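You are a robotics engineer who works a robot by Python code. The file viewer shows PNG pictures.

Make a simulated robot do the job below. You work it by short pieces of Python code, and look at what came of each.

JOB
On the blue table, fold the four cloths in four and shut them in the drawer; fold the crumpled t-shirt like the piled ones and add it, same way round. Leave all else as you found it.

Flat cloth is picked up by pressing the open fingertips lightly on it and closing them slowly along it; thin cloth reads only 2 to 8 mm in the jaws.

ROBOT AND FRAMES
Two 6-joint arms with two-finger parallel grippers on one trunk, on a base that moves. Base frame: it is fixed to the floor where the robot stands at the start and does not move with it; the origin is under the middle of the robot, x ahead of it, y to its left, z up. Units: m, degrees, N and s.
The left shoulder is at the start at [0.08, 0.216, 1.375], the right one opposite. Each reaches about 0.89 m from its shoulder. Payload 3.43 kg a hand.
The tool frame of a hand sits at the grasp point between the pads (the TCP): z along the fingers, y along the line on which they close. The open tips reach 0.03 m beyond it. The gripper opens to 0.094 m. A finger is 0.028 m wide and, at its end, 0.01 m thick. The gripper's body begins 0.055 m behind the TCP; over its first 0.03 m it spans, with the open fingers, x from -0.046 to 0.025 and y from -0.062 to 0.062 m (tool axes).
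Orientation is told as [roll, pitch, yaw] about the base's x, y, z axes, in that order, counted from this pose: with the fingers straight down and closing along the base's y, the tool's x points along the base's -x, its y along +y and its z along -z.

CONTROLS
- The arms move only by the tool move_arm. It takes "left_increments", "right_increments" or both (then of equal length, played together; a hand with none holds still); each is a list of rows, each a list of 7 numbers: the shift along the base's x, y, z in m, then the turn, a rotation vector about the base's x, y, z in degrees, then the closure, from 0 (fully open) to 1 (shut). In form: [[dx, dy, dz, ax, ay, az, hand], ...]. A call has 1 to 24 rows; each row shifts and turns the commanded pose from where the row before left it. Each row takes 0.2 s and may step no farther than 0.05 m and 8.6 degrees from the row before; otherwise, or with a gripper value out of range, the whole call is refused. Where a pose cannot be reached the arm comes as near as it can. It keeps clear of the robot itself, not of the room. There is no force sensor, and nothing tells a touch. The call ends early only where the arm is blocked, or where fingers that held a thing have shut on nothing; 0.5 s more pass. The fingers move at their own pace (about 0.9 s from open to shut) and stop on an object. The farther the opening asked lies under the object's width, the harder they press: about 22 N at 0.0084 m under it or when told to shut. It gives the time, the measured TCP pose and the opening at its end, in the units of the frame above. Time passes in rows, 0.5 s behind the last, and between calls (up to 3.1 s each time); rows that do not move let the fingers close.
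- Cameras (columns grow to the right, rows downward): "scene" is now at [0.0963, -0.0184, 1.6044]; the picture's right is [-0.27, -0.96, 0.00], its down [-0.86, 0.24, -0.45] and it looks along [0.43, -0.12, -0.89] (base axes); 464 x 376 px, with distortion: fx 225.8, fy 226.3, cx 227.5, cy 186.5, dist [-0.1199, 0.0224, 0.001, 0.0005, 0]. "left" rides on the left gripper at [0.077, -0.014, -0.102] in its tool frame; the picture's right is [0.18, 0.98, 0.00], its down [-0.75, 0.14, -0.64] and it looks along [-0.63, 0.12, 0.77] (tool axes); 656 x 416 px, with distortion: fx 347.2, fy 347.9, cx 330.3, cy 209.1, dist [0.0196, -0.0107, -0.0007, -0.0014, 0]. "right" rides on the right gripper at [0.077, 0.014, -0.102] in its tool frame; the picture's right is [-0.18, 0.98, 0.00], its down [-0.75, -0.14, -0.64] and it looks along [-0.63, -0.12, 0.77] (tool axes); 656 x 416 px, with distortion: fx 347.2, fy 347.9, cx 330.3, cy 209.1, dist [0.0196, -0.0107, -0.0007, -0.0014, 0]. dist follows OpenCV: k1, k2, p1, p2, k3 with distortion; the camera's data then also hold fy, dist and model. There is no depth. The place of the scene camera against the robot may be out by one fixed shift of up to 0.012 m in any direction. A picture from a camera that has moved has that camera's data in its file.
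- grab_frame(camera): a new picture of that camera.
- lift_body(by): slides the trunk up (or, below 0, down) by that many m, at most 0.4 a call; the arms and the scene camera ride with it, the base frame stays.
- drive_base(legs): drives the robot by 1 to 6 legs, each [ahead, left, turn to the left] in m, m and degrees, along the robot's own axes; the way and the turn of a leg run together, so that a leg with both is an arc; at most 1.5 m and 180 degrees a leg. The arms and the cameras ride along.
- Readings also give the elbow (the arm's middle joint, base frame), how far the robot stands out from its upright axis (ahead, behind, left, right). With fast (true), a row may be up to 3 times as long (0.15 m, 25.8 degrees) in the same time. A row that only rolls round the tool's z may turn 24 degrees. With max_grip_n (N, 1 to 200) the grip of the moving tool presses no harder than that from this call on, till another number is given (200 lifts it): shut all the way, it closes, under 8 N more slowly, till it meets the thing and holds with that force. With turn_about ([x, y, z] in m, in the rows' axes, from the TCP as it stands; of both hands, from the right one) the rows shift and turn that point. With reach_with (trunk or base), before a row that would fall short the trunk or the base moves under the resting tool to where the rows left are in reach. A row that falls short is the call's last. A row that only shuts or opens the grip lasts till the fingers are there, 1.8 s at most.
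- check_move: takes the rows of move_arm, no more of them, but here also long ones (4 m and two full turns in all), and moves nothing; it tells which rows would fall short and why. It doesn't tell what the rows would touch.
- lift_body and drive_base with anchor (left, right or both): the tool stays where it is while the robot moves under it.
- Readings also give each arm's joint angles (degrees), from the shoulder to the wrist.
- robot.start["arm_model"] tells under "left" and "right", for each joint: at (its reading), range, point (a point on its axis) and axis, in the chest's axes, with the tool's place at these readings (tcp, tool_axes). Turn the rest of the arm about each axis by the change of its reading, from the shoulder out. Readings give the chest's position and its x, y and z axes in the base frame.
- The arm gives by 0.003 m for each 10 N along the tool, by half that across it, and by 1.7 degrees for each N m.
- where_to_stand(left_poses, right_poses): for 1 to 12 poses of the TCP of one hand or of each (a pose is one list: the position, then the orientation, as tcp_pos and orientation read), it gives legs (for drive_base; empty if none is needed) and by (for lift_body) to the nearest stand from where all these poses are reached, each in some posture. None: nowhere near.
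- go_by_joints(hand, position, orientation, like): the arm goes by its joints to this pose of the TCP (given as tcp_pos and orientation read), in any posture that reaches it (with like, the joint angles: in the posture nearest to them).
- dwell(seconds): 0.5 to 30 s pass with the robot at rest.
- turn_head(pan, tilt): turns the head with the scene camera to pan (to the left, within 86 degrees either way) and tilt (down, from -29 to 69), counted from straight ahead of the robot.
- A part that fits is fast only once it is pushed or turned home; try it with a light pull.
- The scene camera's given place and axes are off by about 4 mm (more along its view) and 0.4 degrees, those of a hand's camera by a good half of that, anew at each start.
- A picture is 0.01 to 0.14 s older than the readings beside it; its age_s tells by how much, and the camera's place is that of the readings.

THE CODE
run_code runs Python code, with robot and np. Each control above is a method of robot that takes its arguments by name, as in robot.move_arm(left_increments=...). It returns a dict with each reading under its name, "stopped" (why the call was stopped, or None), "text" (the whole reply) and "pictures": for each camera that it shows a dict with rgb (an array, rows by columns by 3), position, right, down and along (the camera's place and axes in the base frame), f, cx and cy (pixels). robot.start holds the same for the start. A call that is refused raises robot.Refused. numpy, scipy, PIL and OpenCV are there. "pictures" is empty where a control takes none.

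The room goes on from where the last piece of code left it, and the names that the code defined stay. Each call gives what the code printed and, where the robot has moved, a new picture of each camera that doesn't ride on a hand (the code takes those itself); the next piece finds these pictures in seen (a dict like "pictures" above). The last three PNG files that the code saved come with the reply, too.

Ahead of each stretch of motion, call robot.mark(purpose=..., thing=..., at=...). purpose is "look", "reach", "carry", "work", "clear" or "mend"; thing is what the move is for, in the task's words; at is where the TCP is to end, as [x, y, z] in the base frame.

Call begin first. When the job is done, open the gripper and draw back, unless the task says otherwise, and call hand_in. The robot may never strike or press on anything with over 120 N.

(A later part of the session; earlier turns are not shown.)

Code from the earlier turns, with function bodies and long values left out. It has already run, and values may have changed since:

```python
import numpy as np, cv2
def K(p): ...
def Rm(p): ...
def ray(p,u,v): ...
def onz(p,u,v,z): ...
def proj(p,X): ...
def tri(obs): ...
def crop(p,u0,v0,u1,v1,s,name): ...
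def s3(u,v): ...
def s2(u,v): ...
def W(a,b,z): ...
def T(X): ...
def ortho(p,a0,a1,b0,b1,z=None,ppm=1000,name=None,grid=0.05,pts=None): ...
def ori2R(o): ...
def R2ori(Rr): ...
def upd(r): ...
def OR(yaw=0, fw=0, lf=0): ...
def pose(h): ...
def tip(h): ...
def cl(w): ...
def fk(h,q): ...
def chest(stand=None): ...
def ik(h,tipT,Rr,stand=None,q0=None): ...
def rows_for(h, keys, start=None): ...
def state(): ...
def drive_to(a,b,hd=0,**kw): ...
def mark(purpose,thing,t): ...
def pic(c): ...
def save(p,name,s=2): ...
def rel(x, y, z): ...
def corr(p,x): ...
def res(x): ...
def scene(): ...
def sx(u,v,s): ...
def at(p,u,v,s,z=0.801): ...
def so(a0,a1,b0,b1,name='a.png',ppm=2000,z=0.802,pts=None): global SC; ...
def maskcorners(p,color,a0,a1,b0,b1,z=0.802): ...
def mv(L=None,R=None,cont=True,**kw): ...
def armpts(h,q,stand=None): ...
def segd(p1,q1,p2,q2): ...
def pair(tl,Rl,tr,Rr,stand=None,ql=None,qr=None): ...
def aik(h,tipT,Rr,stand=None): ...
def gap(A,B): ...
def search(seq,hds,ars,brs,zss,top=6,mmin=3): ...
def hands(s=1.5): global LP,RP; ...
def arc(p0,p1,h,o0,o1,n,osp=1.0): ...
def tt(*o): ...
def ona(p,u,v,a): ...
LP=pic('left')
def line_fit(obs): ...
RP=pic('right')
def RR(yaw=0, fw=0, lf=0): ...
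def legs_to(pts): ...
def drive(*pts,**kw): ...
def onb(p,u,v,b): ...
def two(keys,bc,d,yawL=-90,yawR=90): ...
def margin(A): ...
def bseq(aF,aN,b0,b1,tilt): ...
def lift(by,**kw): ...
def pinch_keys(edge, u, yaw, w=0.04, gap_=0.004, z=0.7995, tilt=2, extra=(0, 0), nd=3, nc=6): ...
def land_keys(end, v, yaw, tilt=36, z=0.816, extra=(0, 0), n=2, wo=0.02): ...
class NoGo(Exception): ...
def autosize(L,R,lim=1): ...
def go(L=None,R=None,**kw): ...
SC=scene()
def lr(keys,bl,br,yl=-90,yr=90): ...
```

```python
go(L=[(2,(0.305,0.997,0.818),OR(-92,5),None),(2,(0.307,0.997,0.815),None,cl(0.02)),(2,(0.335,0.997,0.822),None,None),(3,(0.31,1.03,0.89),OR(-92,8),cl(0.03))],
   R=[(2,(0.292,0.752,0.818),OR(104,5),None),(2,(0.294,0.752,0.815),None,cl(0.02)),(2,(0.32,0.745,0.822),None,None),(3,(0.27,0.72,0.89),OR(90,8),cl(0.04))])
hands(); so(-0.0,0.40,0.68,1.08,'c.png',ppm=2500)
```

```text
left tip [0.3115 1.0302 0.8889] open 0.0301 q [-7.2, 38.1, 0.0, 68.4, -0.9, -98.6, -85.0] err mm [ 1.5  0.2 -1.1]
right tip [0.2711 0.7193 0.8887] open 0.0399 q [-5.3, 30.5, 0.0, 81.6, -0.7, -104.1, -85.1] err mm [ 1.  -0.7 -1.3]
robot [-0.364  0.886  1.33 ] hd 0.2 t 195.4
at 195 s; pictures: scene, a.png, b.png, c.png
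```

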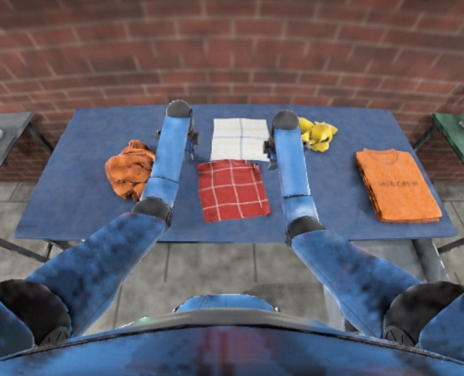

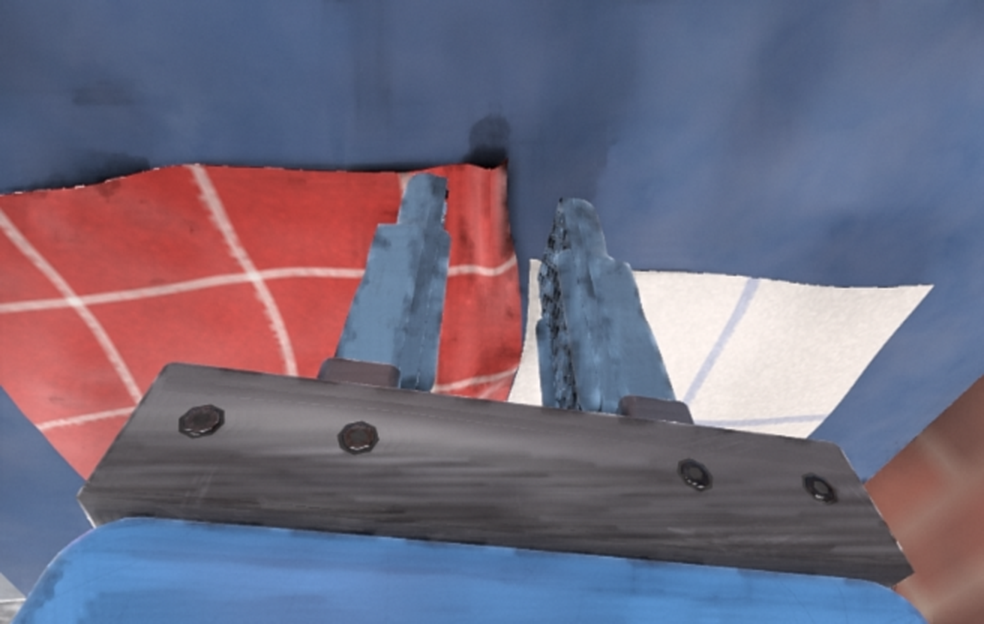

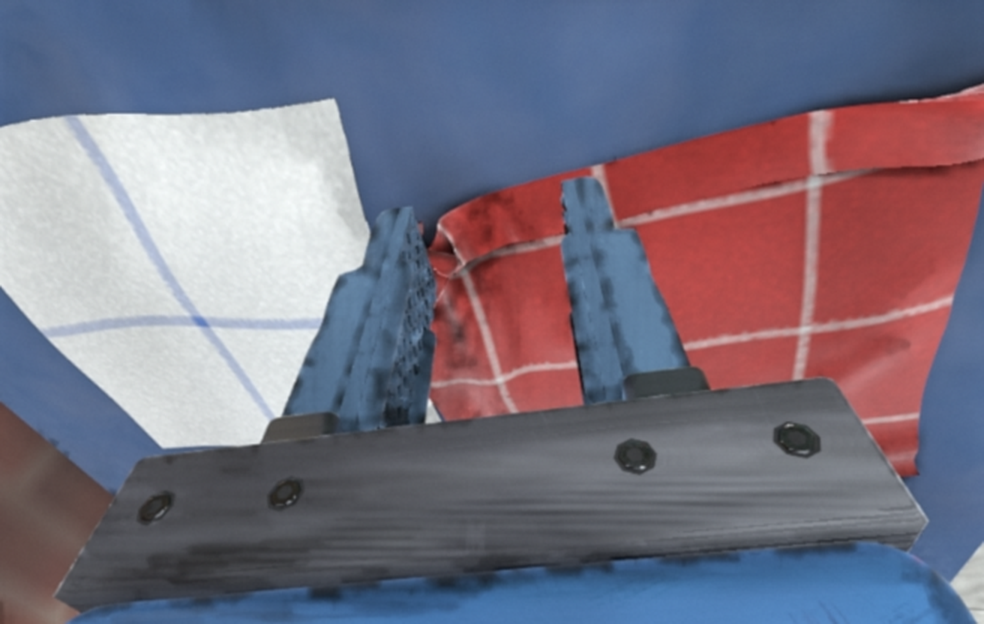

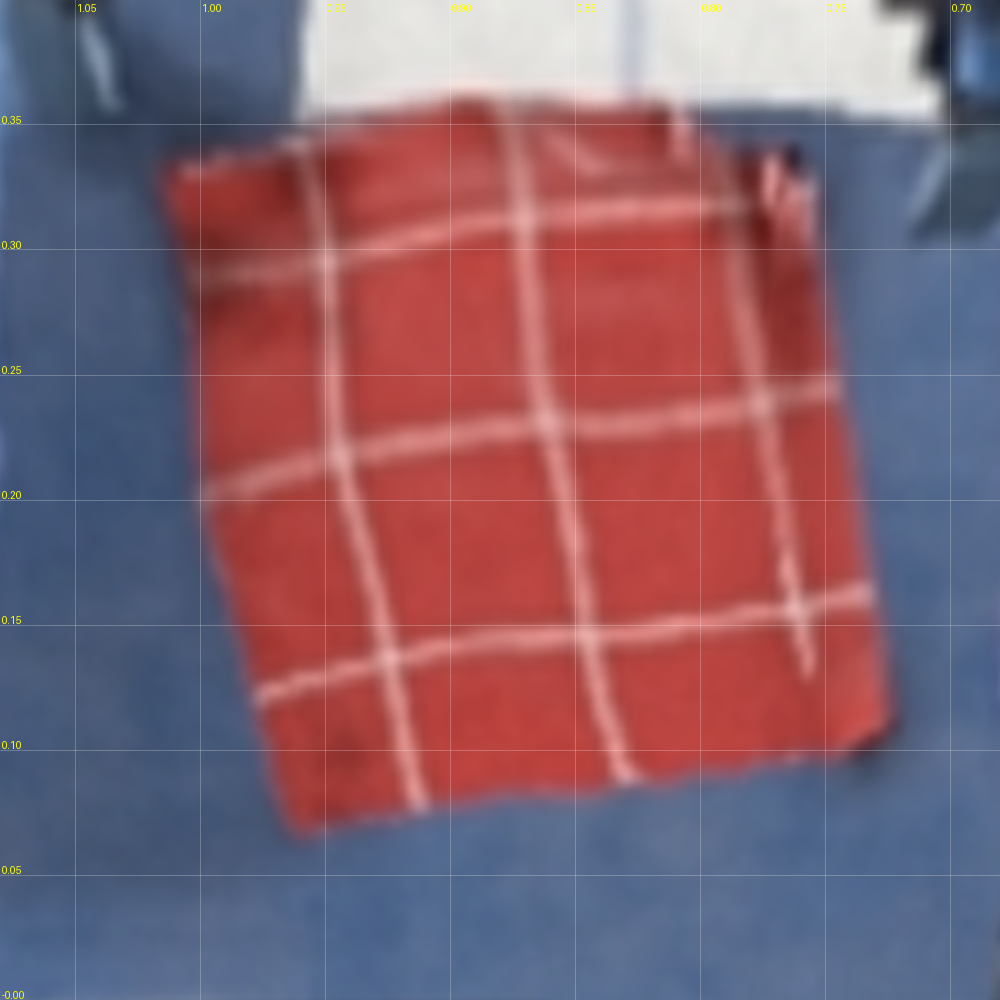

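```python
go(L=[(9,(0.312,0.995,0.832),OR(-168,5,-1),cl(0.038))],R=[(9,(0.088,0.945,0.832),OR(14,1,0),cl(0.038))])
hands()
```

```text
left tip [0.3128 0.9948 0.8317] open 0.0371 q [-10.3, 40.9, 0.0, 53.2, -0.1, -88.9, -157.9] err mm [ 0.7 -0.3 -0.3]
right tip [0.0893 0.9447 0.8309] open 0.0367 q [-36.7, 18.0, 0.0, 91.2, -0.8, -108.3, 22.5] err mm [ 1.2 -0.3 -1.1]
robot [-0.364  0.886  1.33 ] hd 0.2 t 198.7
at 199 s; pictures: scene, a.png, b.png
```

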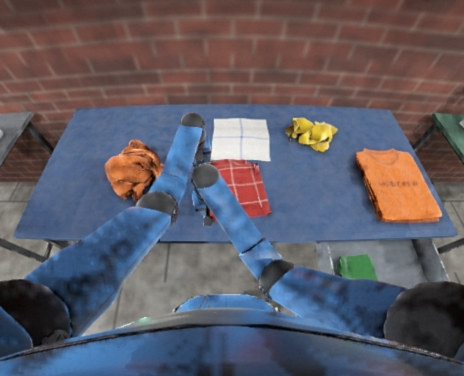

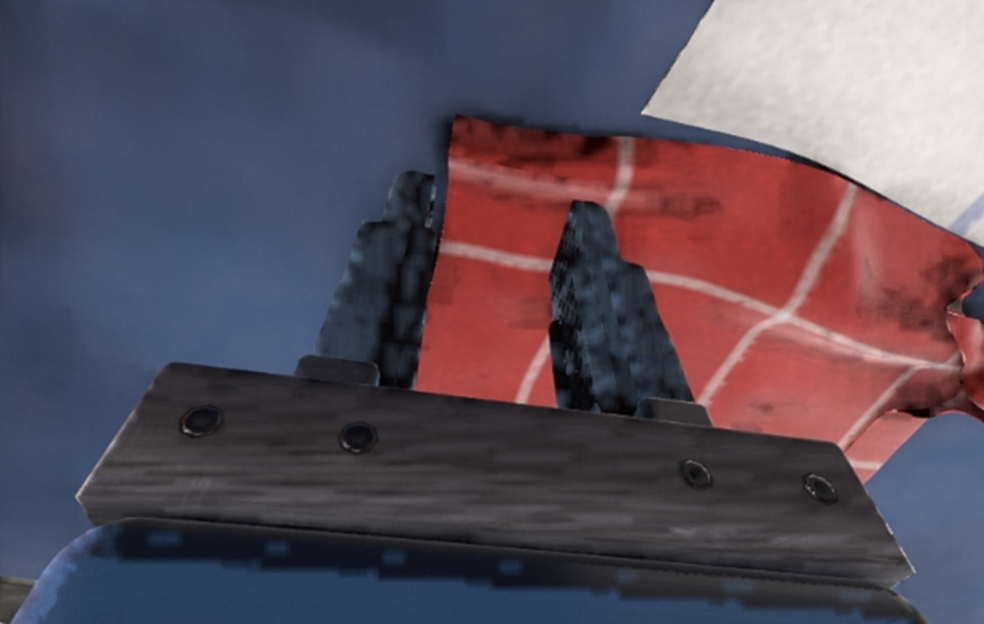

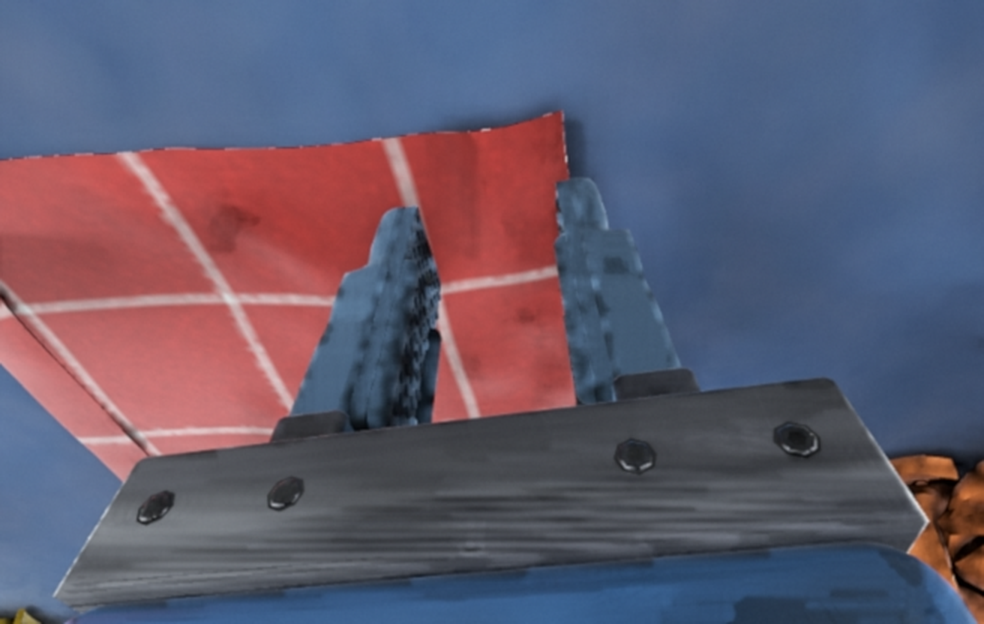

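```python
cF=at(LP,455,115,1.5,0.808);eF=at(LP,440,247,1.5,0.803);cN=at(RP,562,111,1.5,0.803);eN=at(RP,568,175,1.5,0.802);print(cF,eF,cN,eN)
u=(np.sin(np.radians(12)),-np.cos(np.radians(12)))
t=np.array([np.cos(np.radians(12)),np.sin(np.radians(12))])
kl,pl=pinch_keys(cF[:2]-0.016*t,u,-168,w=0.036,tilt=1.5,extra=(3,0),z=0.8); kr,pr=pinch_keys(cN[:2]+0.016*t,u,12,w=0.036,tilt=1.5)
d=np.hypot(*(pl-pr));print(pl,pr,d)
go(L=kl,R=kr)
def pairkeys(keys,d,ylofs=-180,yrofs=0):
    # keys: n, centre(a,b,z), angle of (left-right) from +a, forward tilt, closure
    Lk=[];Rk=[]
    for n,c,ang,fw,g in keys:
        e=np.array([np.cos(np.radians(ang)),np.sin(np.radians(ang)),0])*d/2
        Lk.append((n,tuple(np.array(c)+e),OR(ang+ylofs,fw),g));Rk.append((n,tuple(np.array(c)-e),OR(ang+yrofs,fw),g))
    return dict(L=Lk,R=Rk)
c=(pl+pr)/2
go(**pairkeys([(2,(c[0],c[1]-0.005,0.84),14,8,None),(3,(0.2,0.925,0.95),35,24,None),(3,(0.21,0.895,1.04),60,38,None),(3,(0.21,0.875,1.10),90,52,None)],d))
hands(1); SC=scene(); crop(SC,130,80,330,250,5,'c.png')
```

```text
[0.3319 1.015  0.808 ] [0.2862 1.0044 0.803 ] [0.0652 0.9639 0.803 ] [0.0861 0.9689 0.802 ]
[0.32207117 0.98428528] [0.08667189 0.93983845] 0.23955863549232456
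left tip [0.3219 0.9841 0.8023] open 0.0024 q [-10.7, 47.6, 0.0, 35.3, 0.9, -79.6, -157.6] err mm [-0.1 -0.1  0.3]
right tip [0.0882 0.9394 0.8032] open 0.0018 q [-36.5, 17.2, 0.0, 87.3, -1.3, -104.6, 24.0] err mm [ 1.4 -0.6  1.7]
robot [-0.364  0.886  1.33 ] hd 0.2 t 201.7
left tip [0.2092 0.9949 1.1007] open 0.0024 q [-19.2, 15.8, 0.0, 133.8, -15.3, -99.1, -80.1] err mm [-0.7 -0.   0.8]
right tip [0.2113 0.7545 1.1017] open 0.0018 q [-15.1, 15.4, 0.0, 134.8, -12.0, -99.3, -82.5] err mm [ 1.4 -0.7  1.8]
robot [-0.364  0.886  1.33 ] hd 0.2 t 204.9
at 206 s; pictures: scene, a.png, b.png, c.png
```

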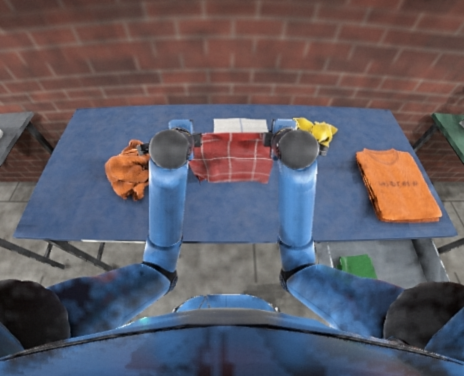

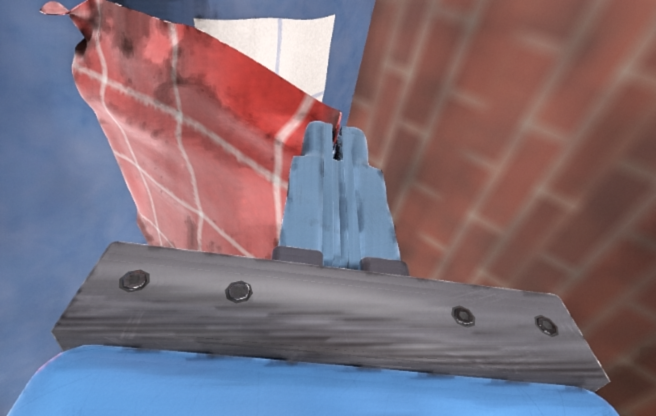

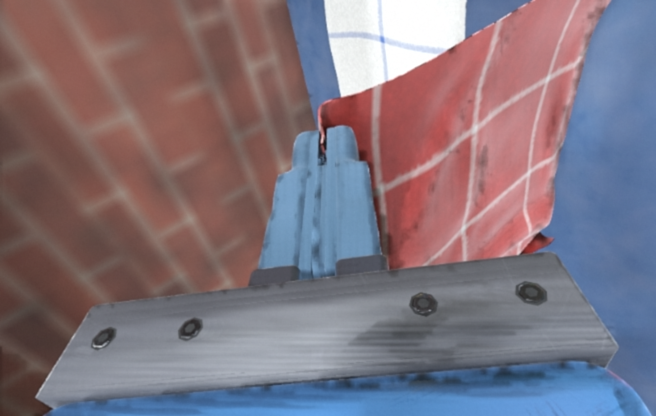

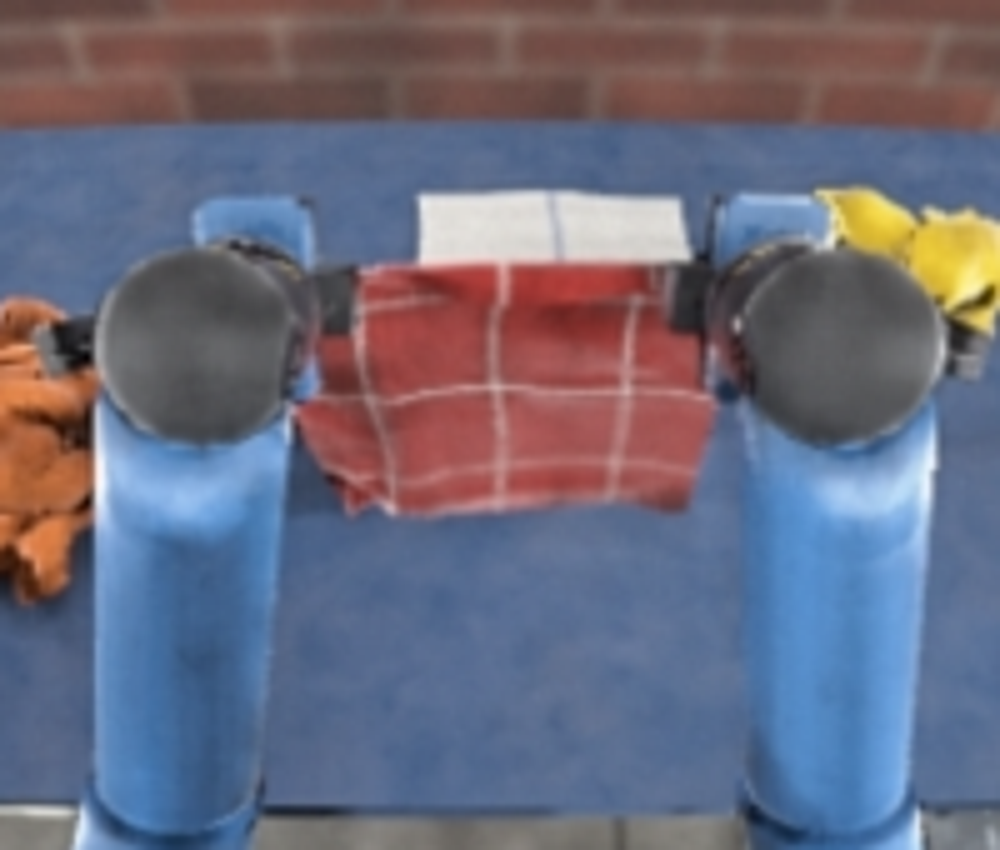

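```python
drive((-0.625,0.875,0))
bl,br=0.875+d/2,0.875-d/2
go(**lr([(5,-0.05,0.90,28,None),(2,-0.03,0.84,15,None),(2,0.01,0.825,10,None)],bl,br))
drive((-0.345,0.875,0))
hands(1); so(-0.05,0.40,0.68,1.08,'c.png')
```

```text
left tip [-0.0524  0.9856  1.0985] open 0.0024 q [-19.2, 15.6, 0.0, 133.8, -15.4, -98.7, -80.3] 
right tip [-0.0505  0.745   1.1   ] open 0.0018 q [-15.1, 15.4, 0.0, 134.8, -12.0, -99.4, -82.4] 
robot [-0.625  0.875  1.33 ] hd 0.2 t 209.0
left tip [0.007  0.9945 0.8271] open 0.0024 q [-10.7, 28.4, 0.0, 73.5, -1.8, -91.7, -79.7] err mm [-3.2 -0.2  2.1]
right tip [0.007  0.7546 0.8271] open 0.0018 q [-10.3, 28.3, 0.0, 73.7, -1.8, -92.0, -79.6] err mm [-3.1 -0.6  2.1]
robot [-0.629  0.875  1.33 ] hd 0.2 t 212.4
left tip [0.2888 0.9874 0.8271] open 0.0024 q [-10.7, 28.5, 0.0, 73.4, -1.8, -91.6, -79.7] 
right tip [0.2862 0.7475 0.8273] open 0.0018 q [-10.3, 28.2, 0.0, 73.8, -1.8, -92.0, -79.6] 
robot [-0.349  0.873  1.33 ] hd -0.4 t 216.0
at 216 s; pictures: scene, a.png, b.png, c.png
```

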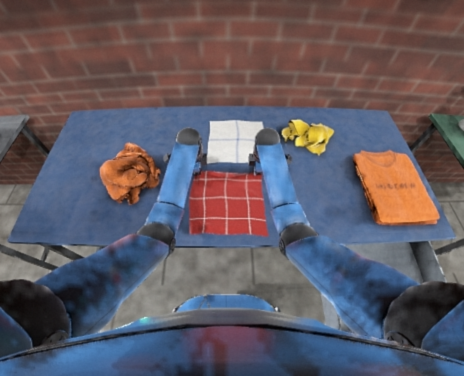

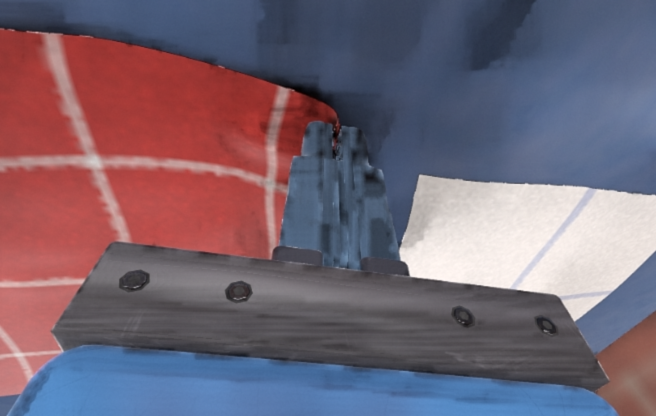

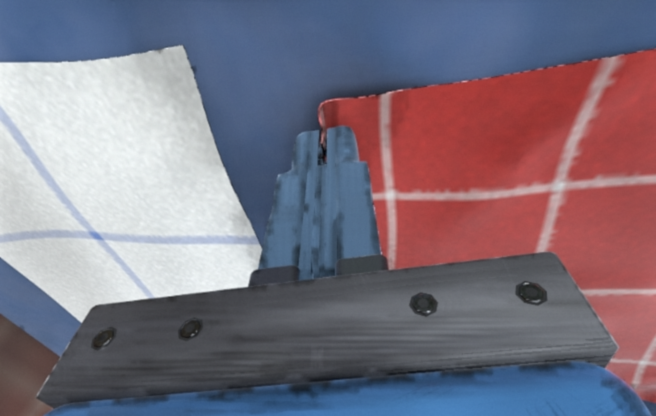

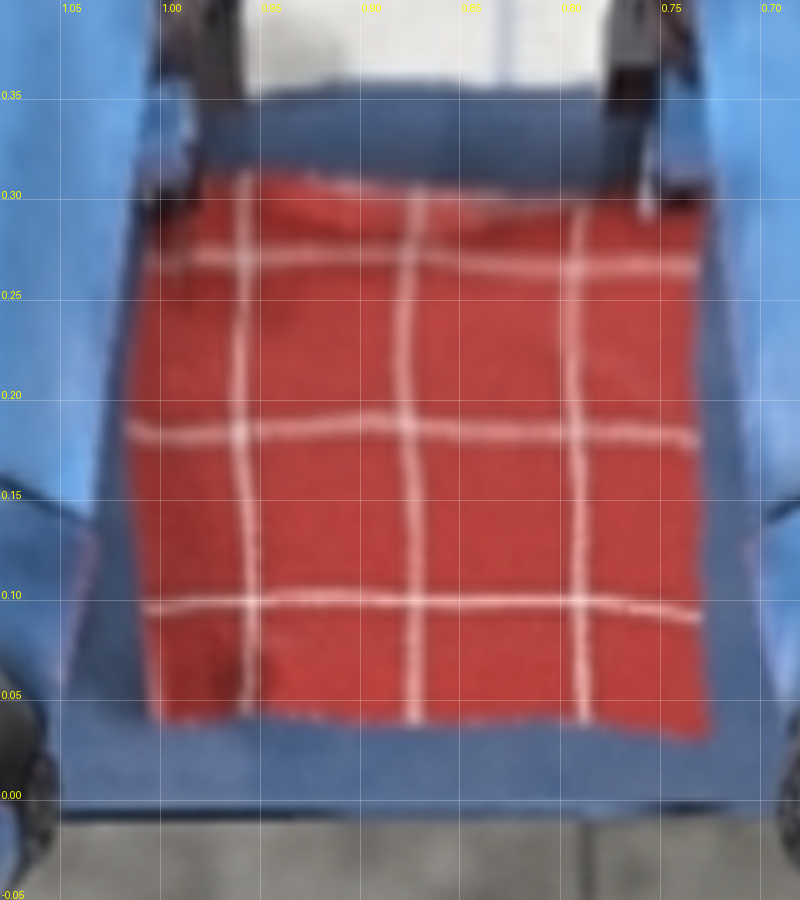

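```python
mark('work','red cloth',(0.07,0.988,0.82))
go(L=arc((0.289,0.9874,0.827),(0.088,0.988,0.824),0.055,(-90,10,0),(-90,36,0),9),R=arc((0.286,0.7475,0.827),(0.078,0.746,0.824),0.055,(90,10,0),(90,36,0),9))
hands()
```

```text
left tip [0.0876 0.988  0.824 ] open 0.0024 q [-24.6, -18.2, 0.0, 122.0, -15.3, -71.1, -64.4] err mm [-0.4 -0.1  0. ]
right tip [0.0777 0.7456 0.824 ] open 0.0018 q [-23.2, -20.2, 0.0, 123.5, -14.0, -70.1, -66.5] err mm [-0.3 -0.4  0. ]
robot [-0.349  0.873  1.33 ] hd -0.4 t 218.2
at 219 s; pictures: scene, a.png, b.png
```

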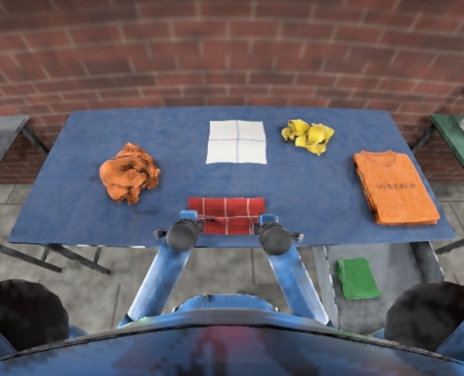

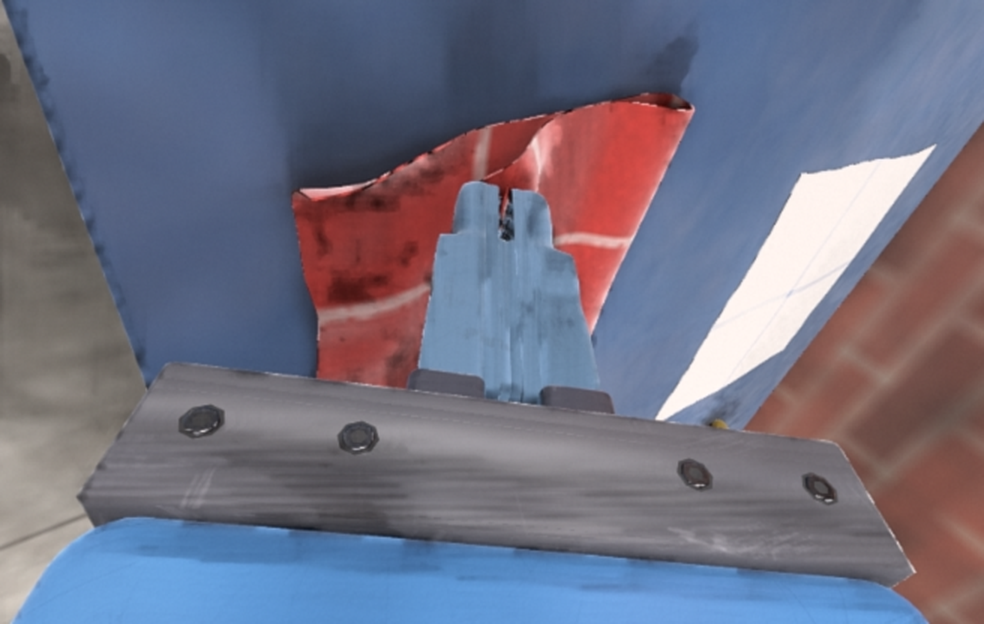

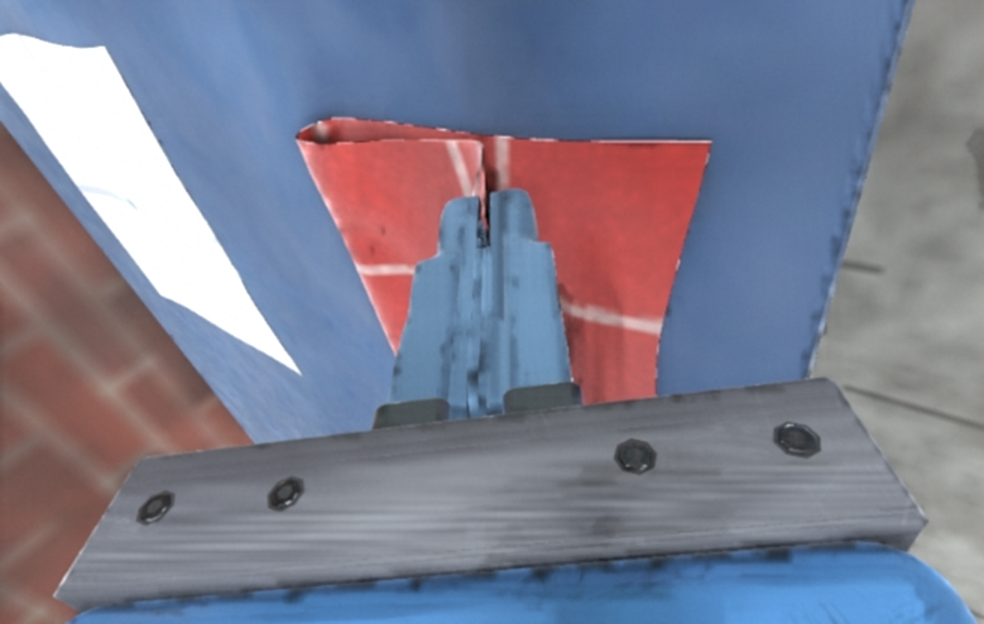

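```python
go(L=[(2,(0.068,0.988,0.818),OR(-90,42),None),(3,(0.068,0.988,0.821),None,cl(0.02)),(1,(0.064,0.988,0.821),None,None),(2,(0.025,0.988,0.826),None,None),(3,(0.04,1.01,0.885),OR(-90,25),cl(0.04))],
   R=[(2,(0.060,0.745,0.818),OR(90,42),None),(3,(0.060,0.745,0.821),None,cl(0.02)),(1,(0.056,0.745,0.821),None,None),(2,(0.017,0.745,0.826),None,None),(3,(0.03,0.72,0.885),OR(80,25),cl(0.04))])
hands(1); so(-0.03,0.25,0.68,1.06,'c.png',ppm=2500)
```

```text
left tip [0.0401 1.0097 0.8852] open 0.0403 q [-20.3, -17.0, 0.0, 136.8, -8.6, -96.3, -72.3] err mm [ 0.1 -0.3  0.2]
right tip [0.0297 0.7204 0.8846] open 0.0403 q [-18.0, -19.4, 0.0, 138.4, -7.5, -95.1, -64.5] err mm [-0.3  0.4 -0.4]
robot [-0.349  0.873  1.33 ] hd -0.4 t 221.4
at 221 s; pictures: scene, a.png, b.png, c.png
```

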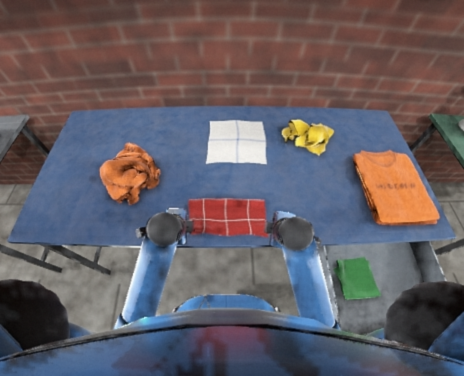

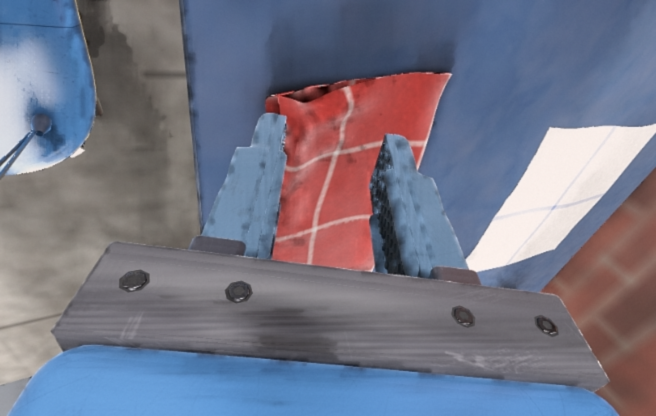

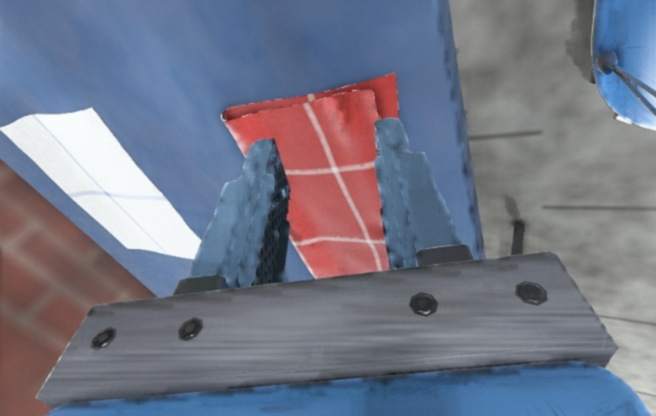

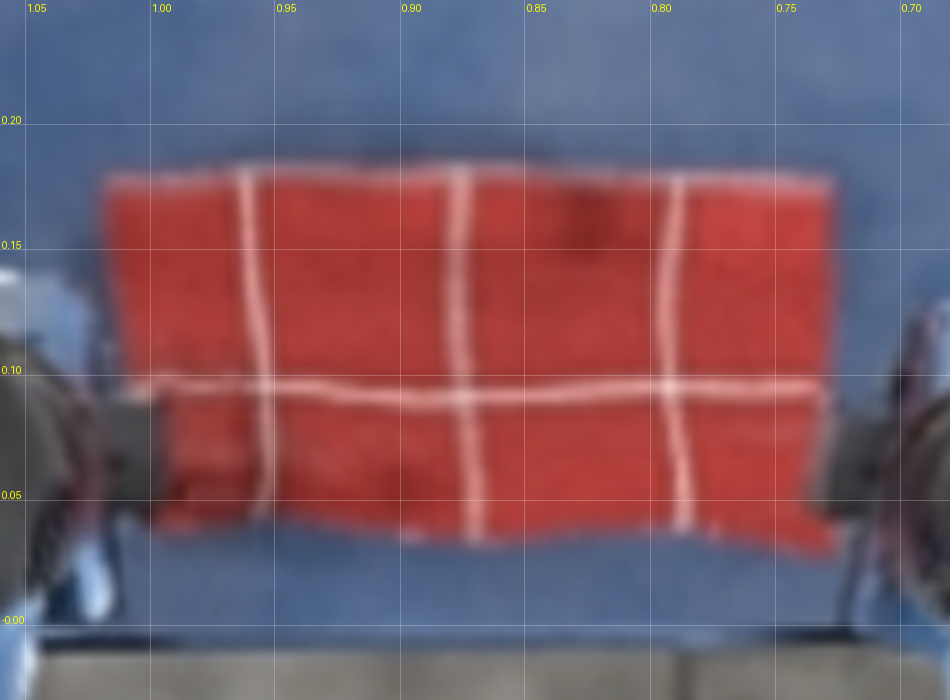

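```python
mark('reach','red cloth',(0.16,0.75,0.80))
drive((-0.2,1.21,-50))
go(L=[(5,(0.17,0.90,0.875),OR(-165,3,-6),cl(0.052)),(4,(0.163,0.75,0.828),OR(-180,-1,1),None)],R=[(5,(0.02,0.80,0.87),OR(10,8,-4),cl(0.052)),(4,(0.06,0.75,0.828),OR(0,2,2),None)])
hands()
```

```text
left tip [0.1572 0.9932 0.8844] open 0.0403 q [-20.3, -17.1, 0.0, 136.8, -8.6, -96.1, -72.3] 
right tip [-0.074   0.8174  0.8849] open 0.0403 q [-17.8, -19.3, 0.0, 138.5, -7.5, -95.2, -64.7] 
robot [-0.195  1.208  1.33 ] hd -51.0 t 224.6
left tip [0.1625 0.7494 0.827 ] open 0.0522 q [-23.9, 34.2, 0.0, 64.4, 0.7, -100.0, -104.9] err mm [-0.5 -0.6 -1. ]
right tip [0.0594 0.7494 0.8274] open 0.0522 q [-14.6, 16.8, 0.0, 92.3, 3.1, -108.7, -35.6] err mm [-0.6 -0.7 -0.6]
robot [-0.195  1.207  1.33 ] hd -51.0 t 227.5
at 227 s; pictures: scene, a.png, b.png
```

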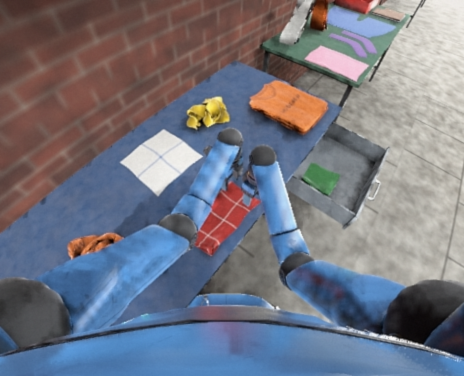

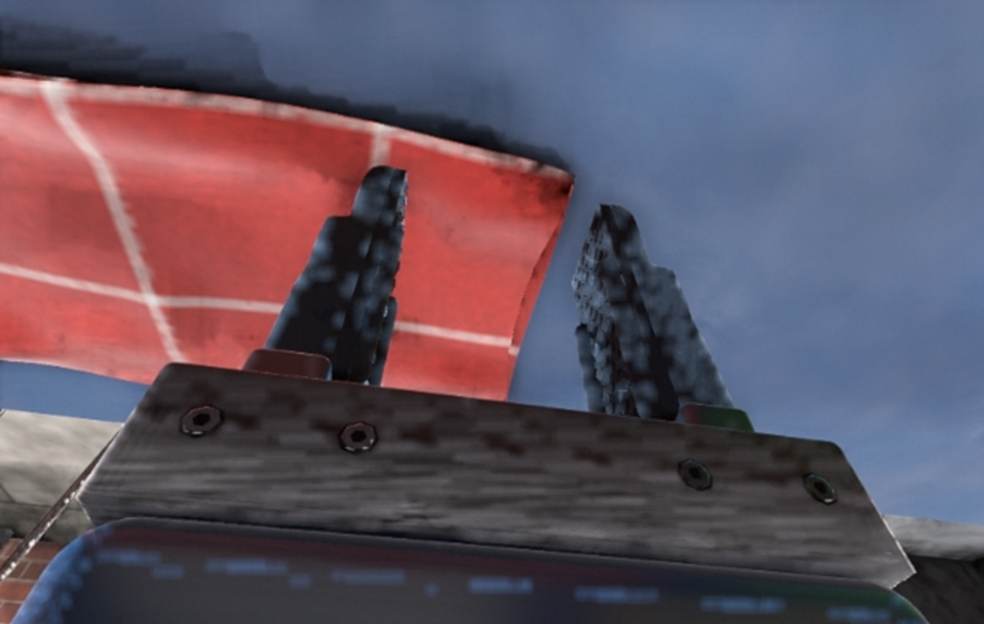

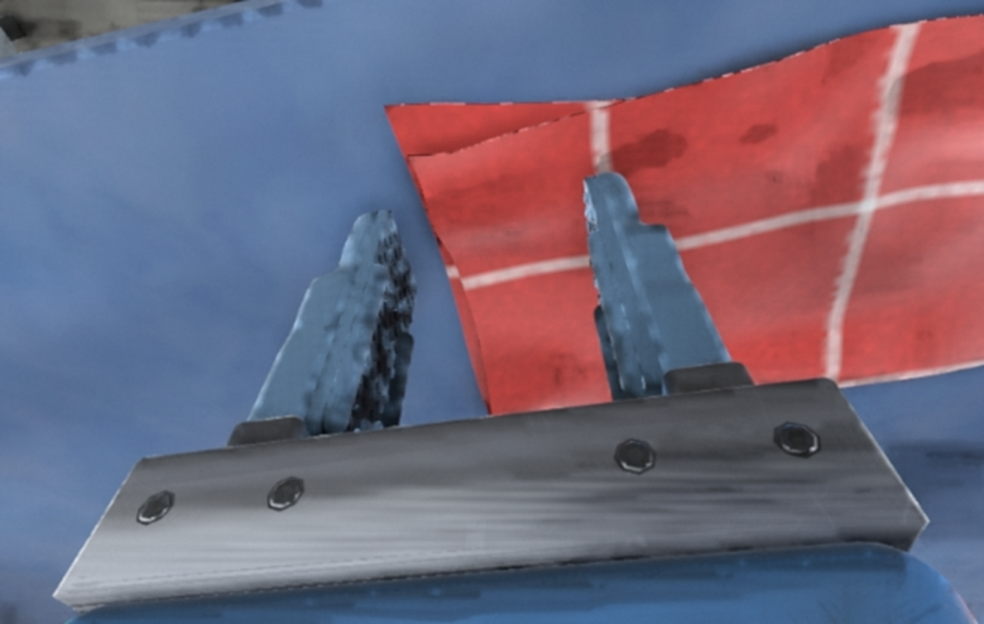

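```python
cF=at(LP,575,178,1.5,0.803);cN=at(RP,385,106,1.5);cN2=at(RP,409,157,1.5,0.805);print(cF,cN,cN2)
kl,pl=pinch_keys((cF[0]-0.015,cF[1]),(0,1),-180,w=0.05,tilt=3,z=0.7992,nc=8,extra=(-1,0)); kr,pr=pinch_keys((cN2[0]+0.009,cN[1]+0.001),(0,1),0,w=0.05,tilt=3,z=0.7992,nc=8,extra=(1,0))
print(pl,pr)
go(L=kl,R=kr)
mark('work','red cloth',(0.16,0.975,0.82))
go(L=[(1,(pl[0],pl[1]+0.003,0.82),OR(-180,-1,-1),None),(1,(pl[0],pl[1]+0.012,0.84),OR(-180,-1,-6),None)],R=[(1,(pr[0],pr[1]+0.003,0.82),OR(0,3,-1),None),(1,(pr[0],pr[1]+0.012,0.84),OR(0,5,-6),None)]); hands()
```

```text
[0.171  0.7263 0.803 ] [0.0288 0.7236 0.801 ] [0.0436 0.7267 0.805 ]
[0.156  0.7683] [0.0526 0.7666]
left tip [0.1551 0.7677 0.8014] open 0.0101 q [-24.3, 31.9, 0.0, 63.8, 0.2, -98.7, -104.8] err mm [-0.9 -0.5  0.2]
right tip [0.0522 0.7653 0.802 ] open 0.0024 q [-15.6, 14.4, 0.0, 91.0, 3.2, -106.1, -34.4] err mm [-0.5 -1.2  0.8]
robot [-0.195  1.208  1.33 ] hd -51.0 t 231.3
left tip [0.1554 0.7807 0.8405] open 0.0095 q [-22.8, 23.8, 0.0, 83.9, 2.8, -102.1, -105.4] err mm [-0.5  0.4  0.5]
right tip [0.0524 0.7785 0.8404] open 0.0024 q [-20.0, 9.5, 0.0, 104.5, -2.4, -106.5, -31.9] err mm [-0.3 -0.2  0.4]
robot [-0.195  1.207  1.33 ] hd -51.0 t 232.9
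at 233 s; pictures: scene, a.png, b.png
```

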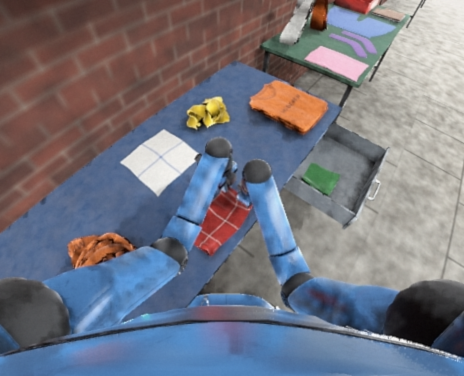

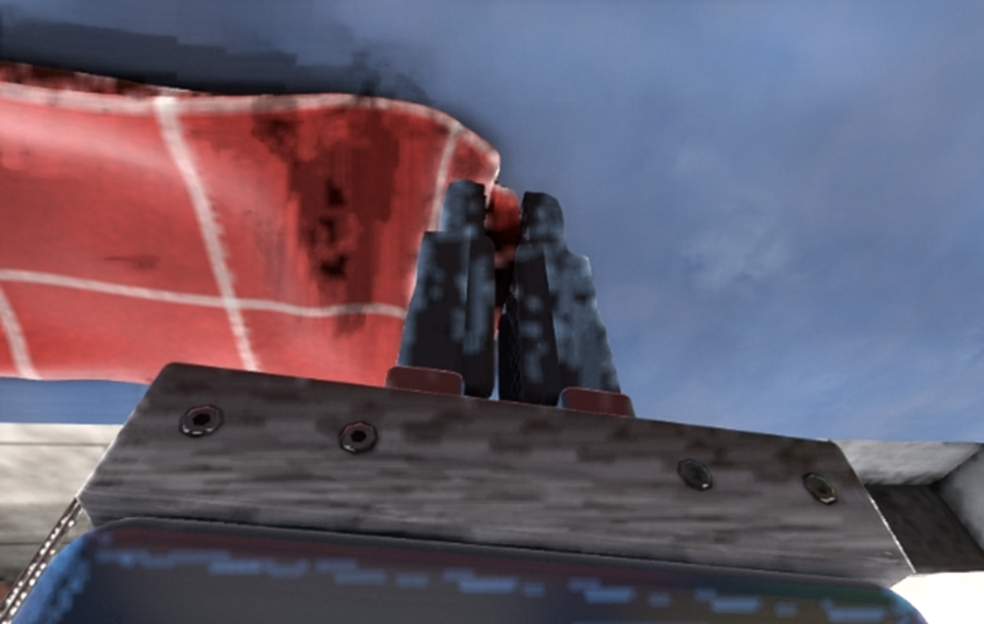

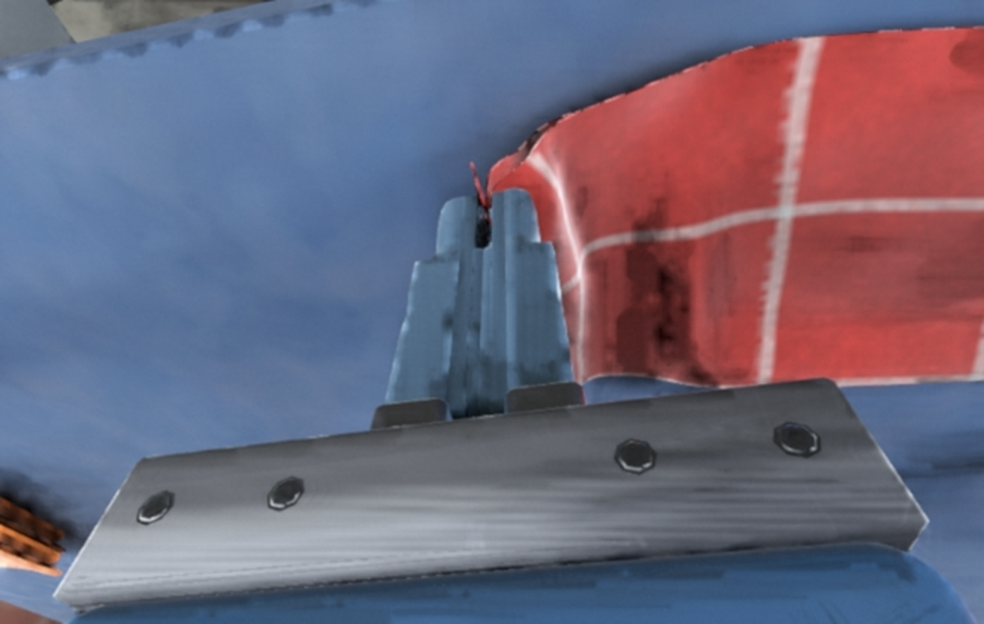

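```python
go(L=[(2,(0.157,0.80,0.861),OR(-180,-1,-15),None)],R=[(2,(0.054,0.798,0.861),OR(0,8,-15),None)],quiet=True)
drive((-0.195,1.345,-51))
go(L=[(2,(0.16,0.955,0.842),OR(-180,-2,-27),None),(1,(0.16,0.963,0.828),OR(-180,-2,-35),None)],R=[(2,(0.057,0.948,0.842),OR(0,8,-27),None),(1,(0.057,0.955,0.828),OR(0,8,-35),None)]); hands()
```

```text
left tip [0.1592 0.9414 0.8628] open 0.0095 q [-20.7, 16.0, 0.0, 98.3, 5.7, -100.3, -106.5] 
right tip [0.0566 0.9387 0.862 ] open 0.0024 q [-26.7, 4.9, 0.0, 112.8, -10.4, -103.8, -28.0] 
robot [-0.192  1.348  1.33 ] hd -51.1 t 235.9
left tip [0.1597 0.9615 0.8272] open 0.0091 q [-15.4, 0.0, 0.0, 106.1, 15.4, -74.5, -113.4] err mm [-0.4 -1.6 -0.8]
right tip [0.0571 0.9531 0.8274] open 0.0024 q [-40.8, -1.9, 0.0, 107.8, -32.7, -89.9, -15.0] err mm [ 0.1 -1.8 -0.6]
robot [-0.192  1.346  1.33 ] hd -51.1 t 237.4
at 237 s; pictures: scene, a.png, b.png
```

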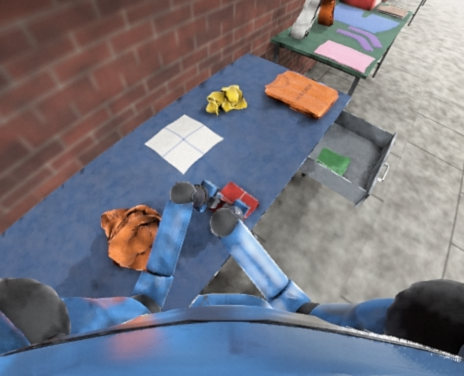

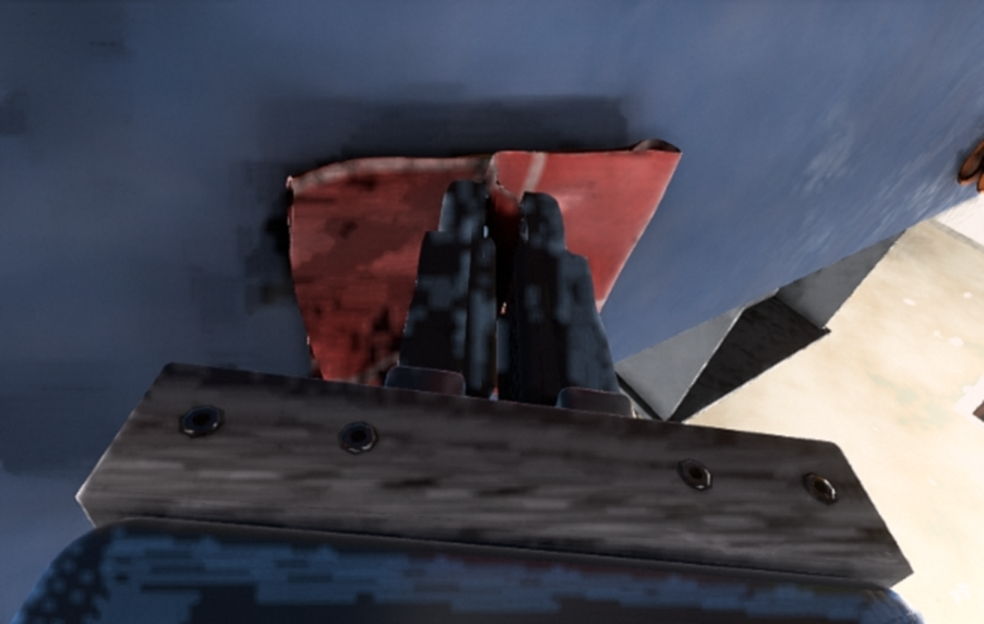

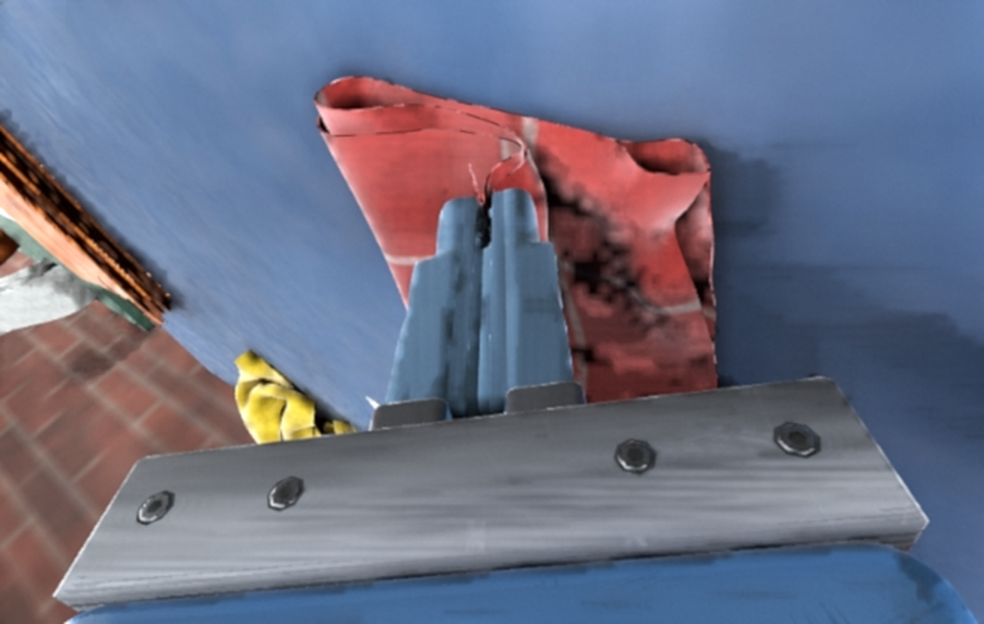

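```python
print('left end',at(LP,288,182,1.5,0.805),at(RP,708,150,1.5,0.803),'fold',at(LP,682,152,1.5,0.806),at(RP,314,98,1.5,0.806))
print('top stripe',at(LP,538,160,1.5,0.81),at(RP,507,146,1.5,0.81),'low stripe',at(RP,530,125,1.5,0.802))
go(L=[(2,(0.16,0.978,0.819),OR(-180,-2,-40),None),(3,(0.16,0.978,0.823),None,cl(0.024)),(1,(0.16,0.982,0.823),None,None),(2,(0.16,1.02,0.83),None,None),(2,(0.165,1.0,0.875),OR(-180,-2,-28),None),(4,(0.165,0.89,0.845),OR(-180,-2,0),cl(0.05))],
   R=[(2,(0.057,0.968,0.819),OR(0,8,-40),None),(3,(0.057,0.968,0.823),None,cl(0.022)),(1,(0.057,0.972,0.823),None,None),(2,(0.057,1.012,0.83),None,None),(2,(0.055,0.995,0.875),OR(0,8,-28),None),(4,(0.057,0.89,0.845),OR(0,3,0),cl(0.05))]); hands()
```

```text
left end [0.1691 1.0129 0.805 ] [0.0403 1.0041 0.803 ] fold [0.1609 0.851  0.806 ] [0.0367 0.8618 0.806 ]
top stripe [0.169  0.9359 0.81  ] [0.0421 0.9496 0.81  ] low stripe [0.0398 0.9531 0.802 ]
left tip [0.1654 0.8877 0.8431] open 0.05 q [-23.4, 34.3, 0.0, 67.2, 2.0, -102.3, -105.1] err mm [ 0.5 -2.5 -1.9]
right tip [0.0583 0.8875 0.8437] open 0.05 q [-14.7, 15.5, 0.0, 97.1, 2.1, -109.9, -35.7] err mm [ 1.1 -2.5 -1.4]
robot [-0.192  1.346  1.33 ] hd -51.1 t 241.4
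at 241 s; pictures: scene, a.png, b.png
```

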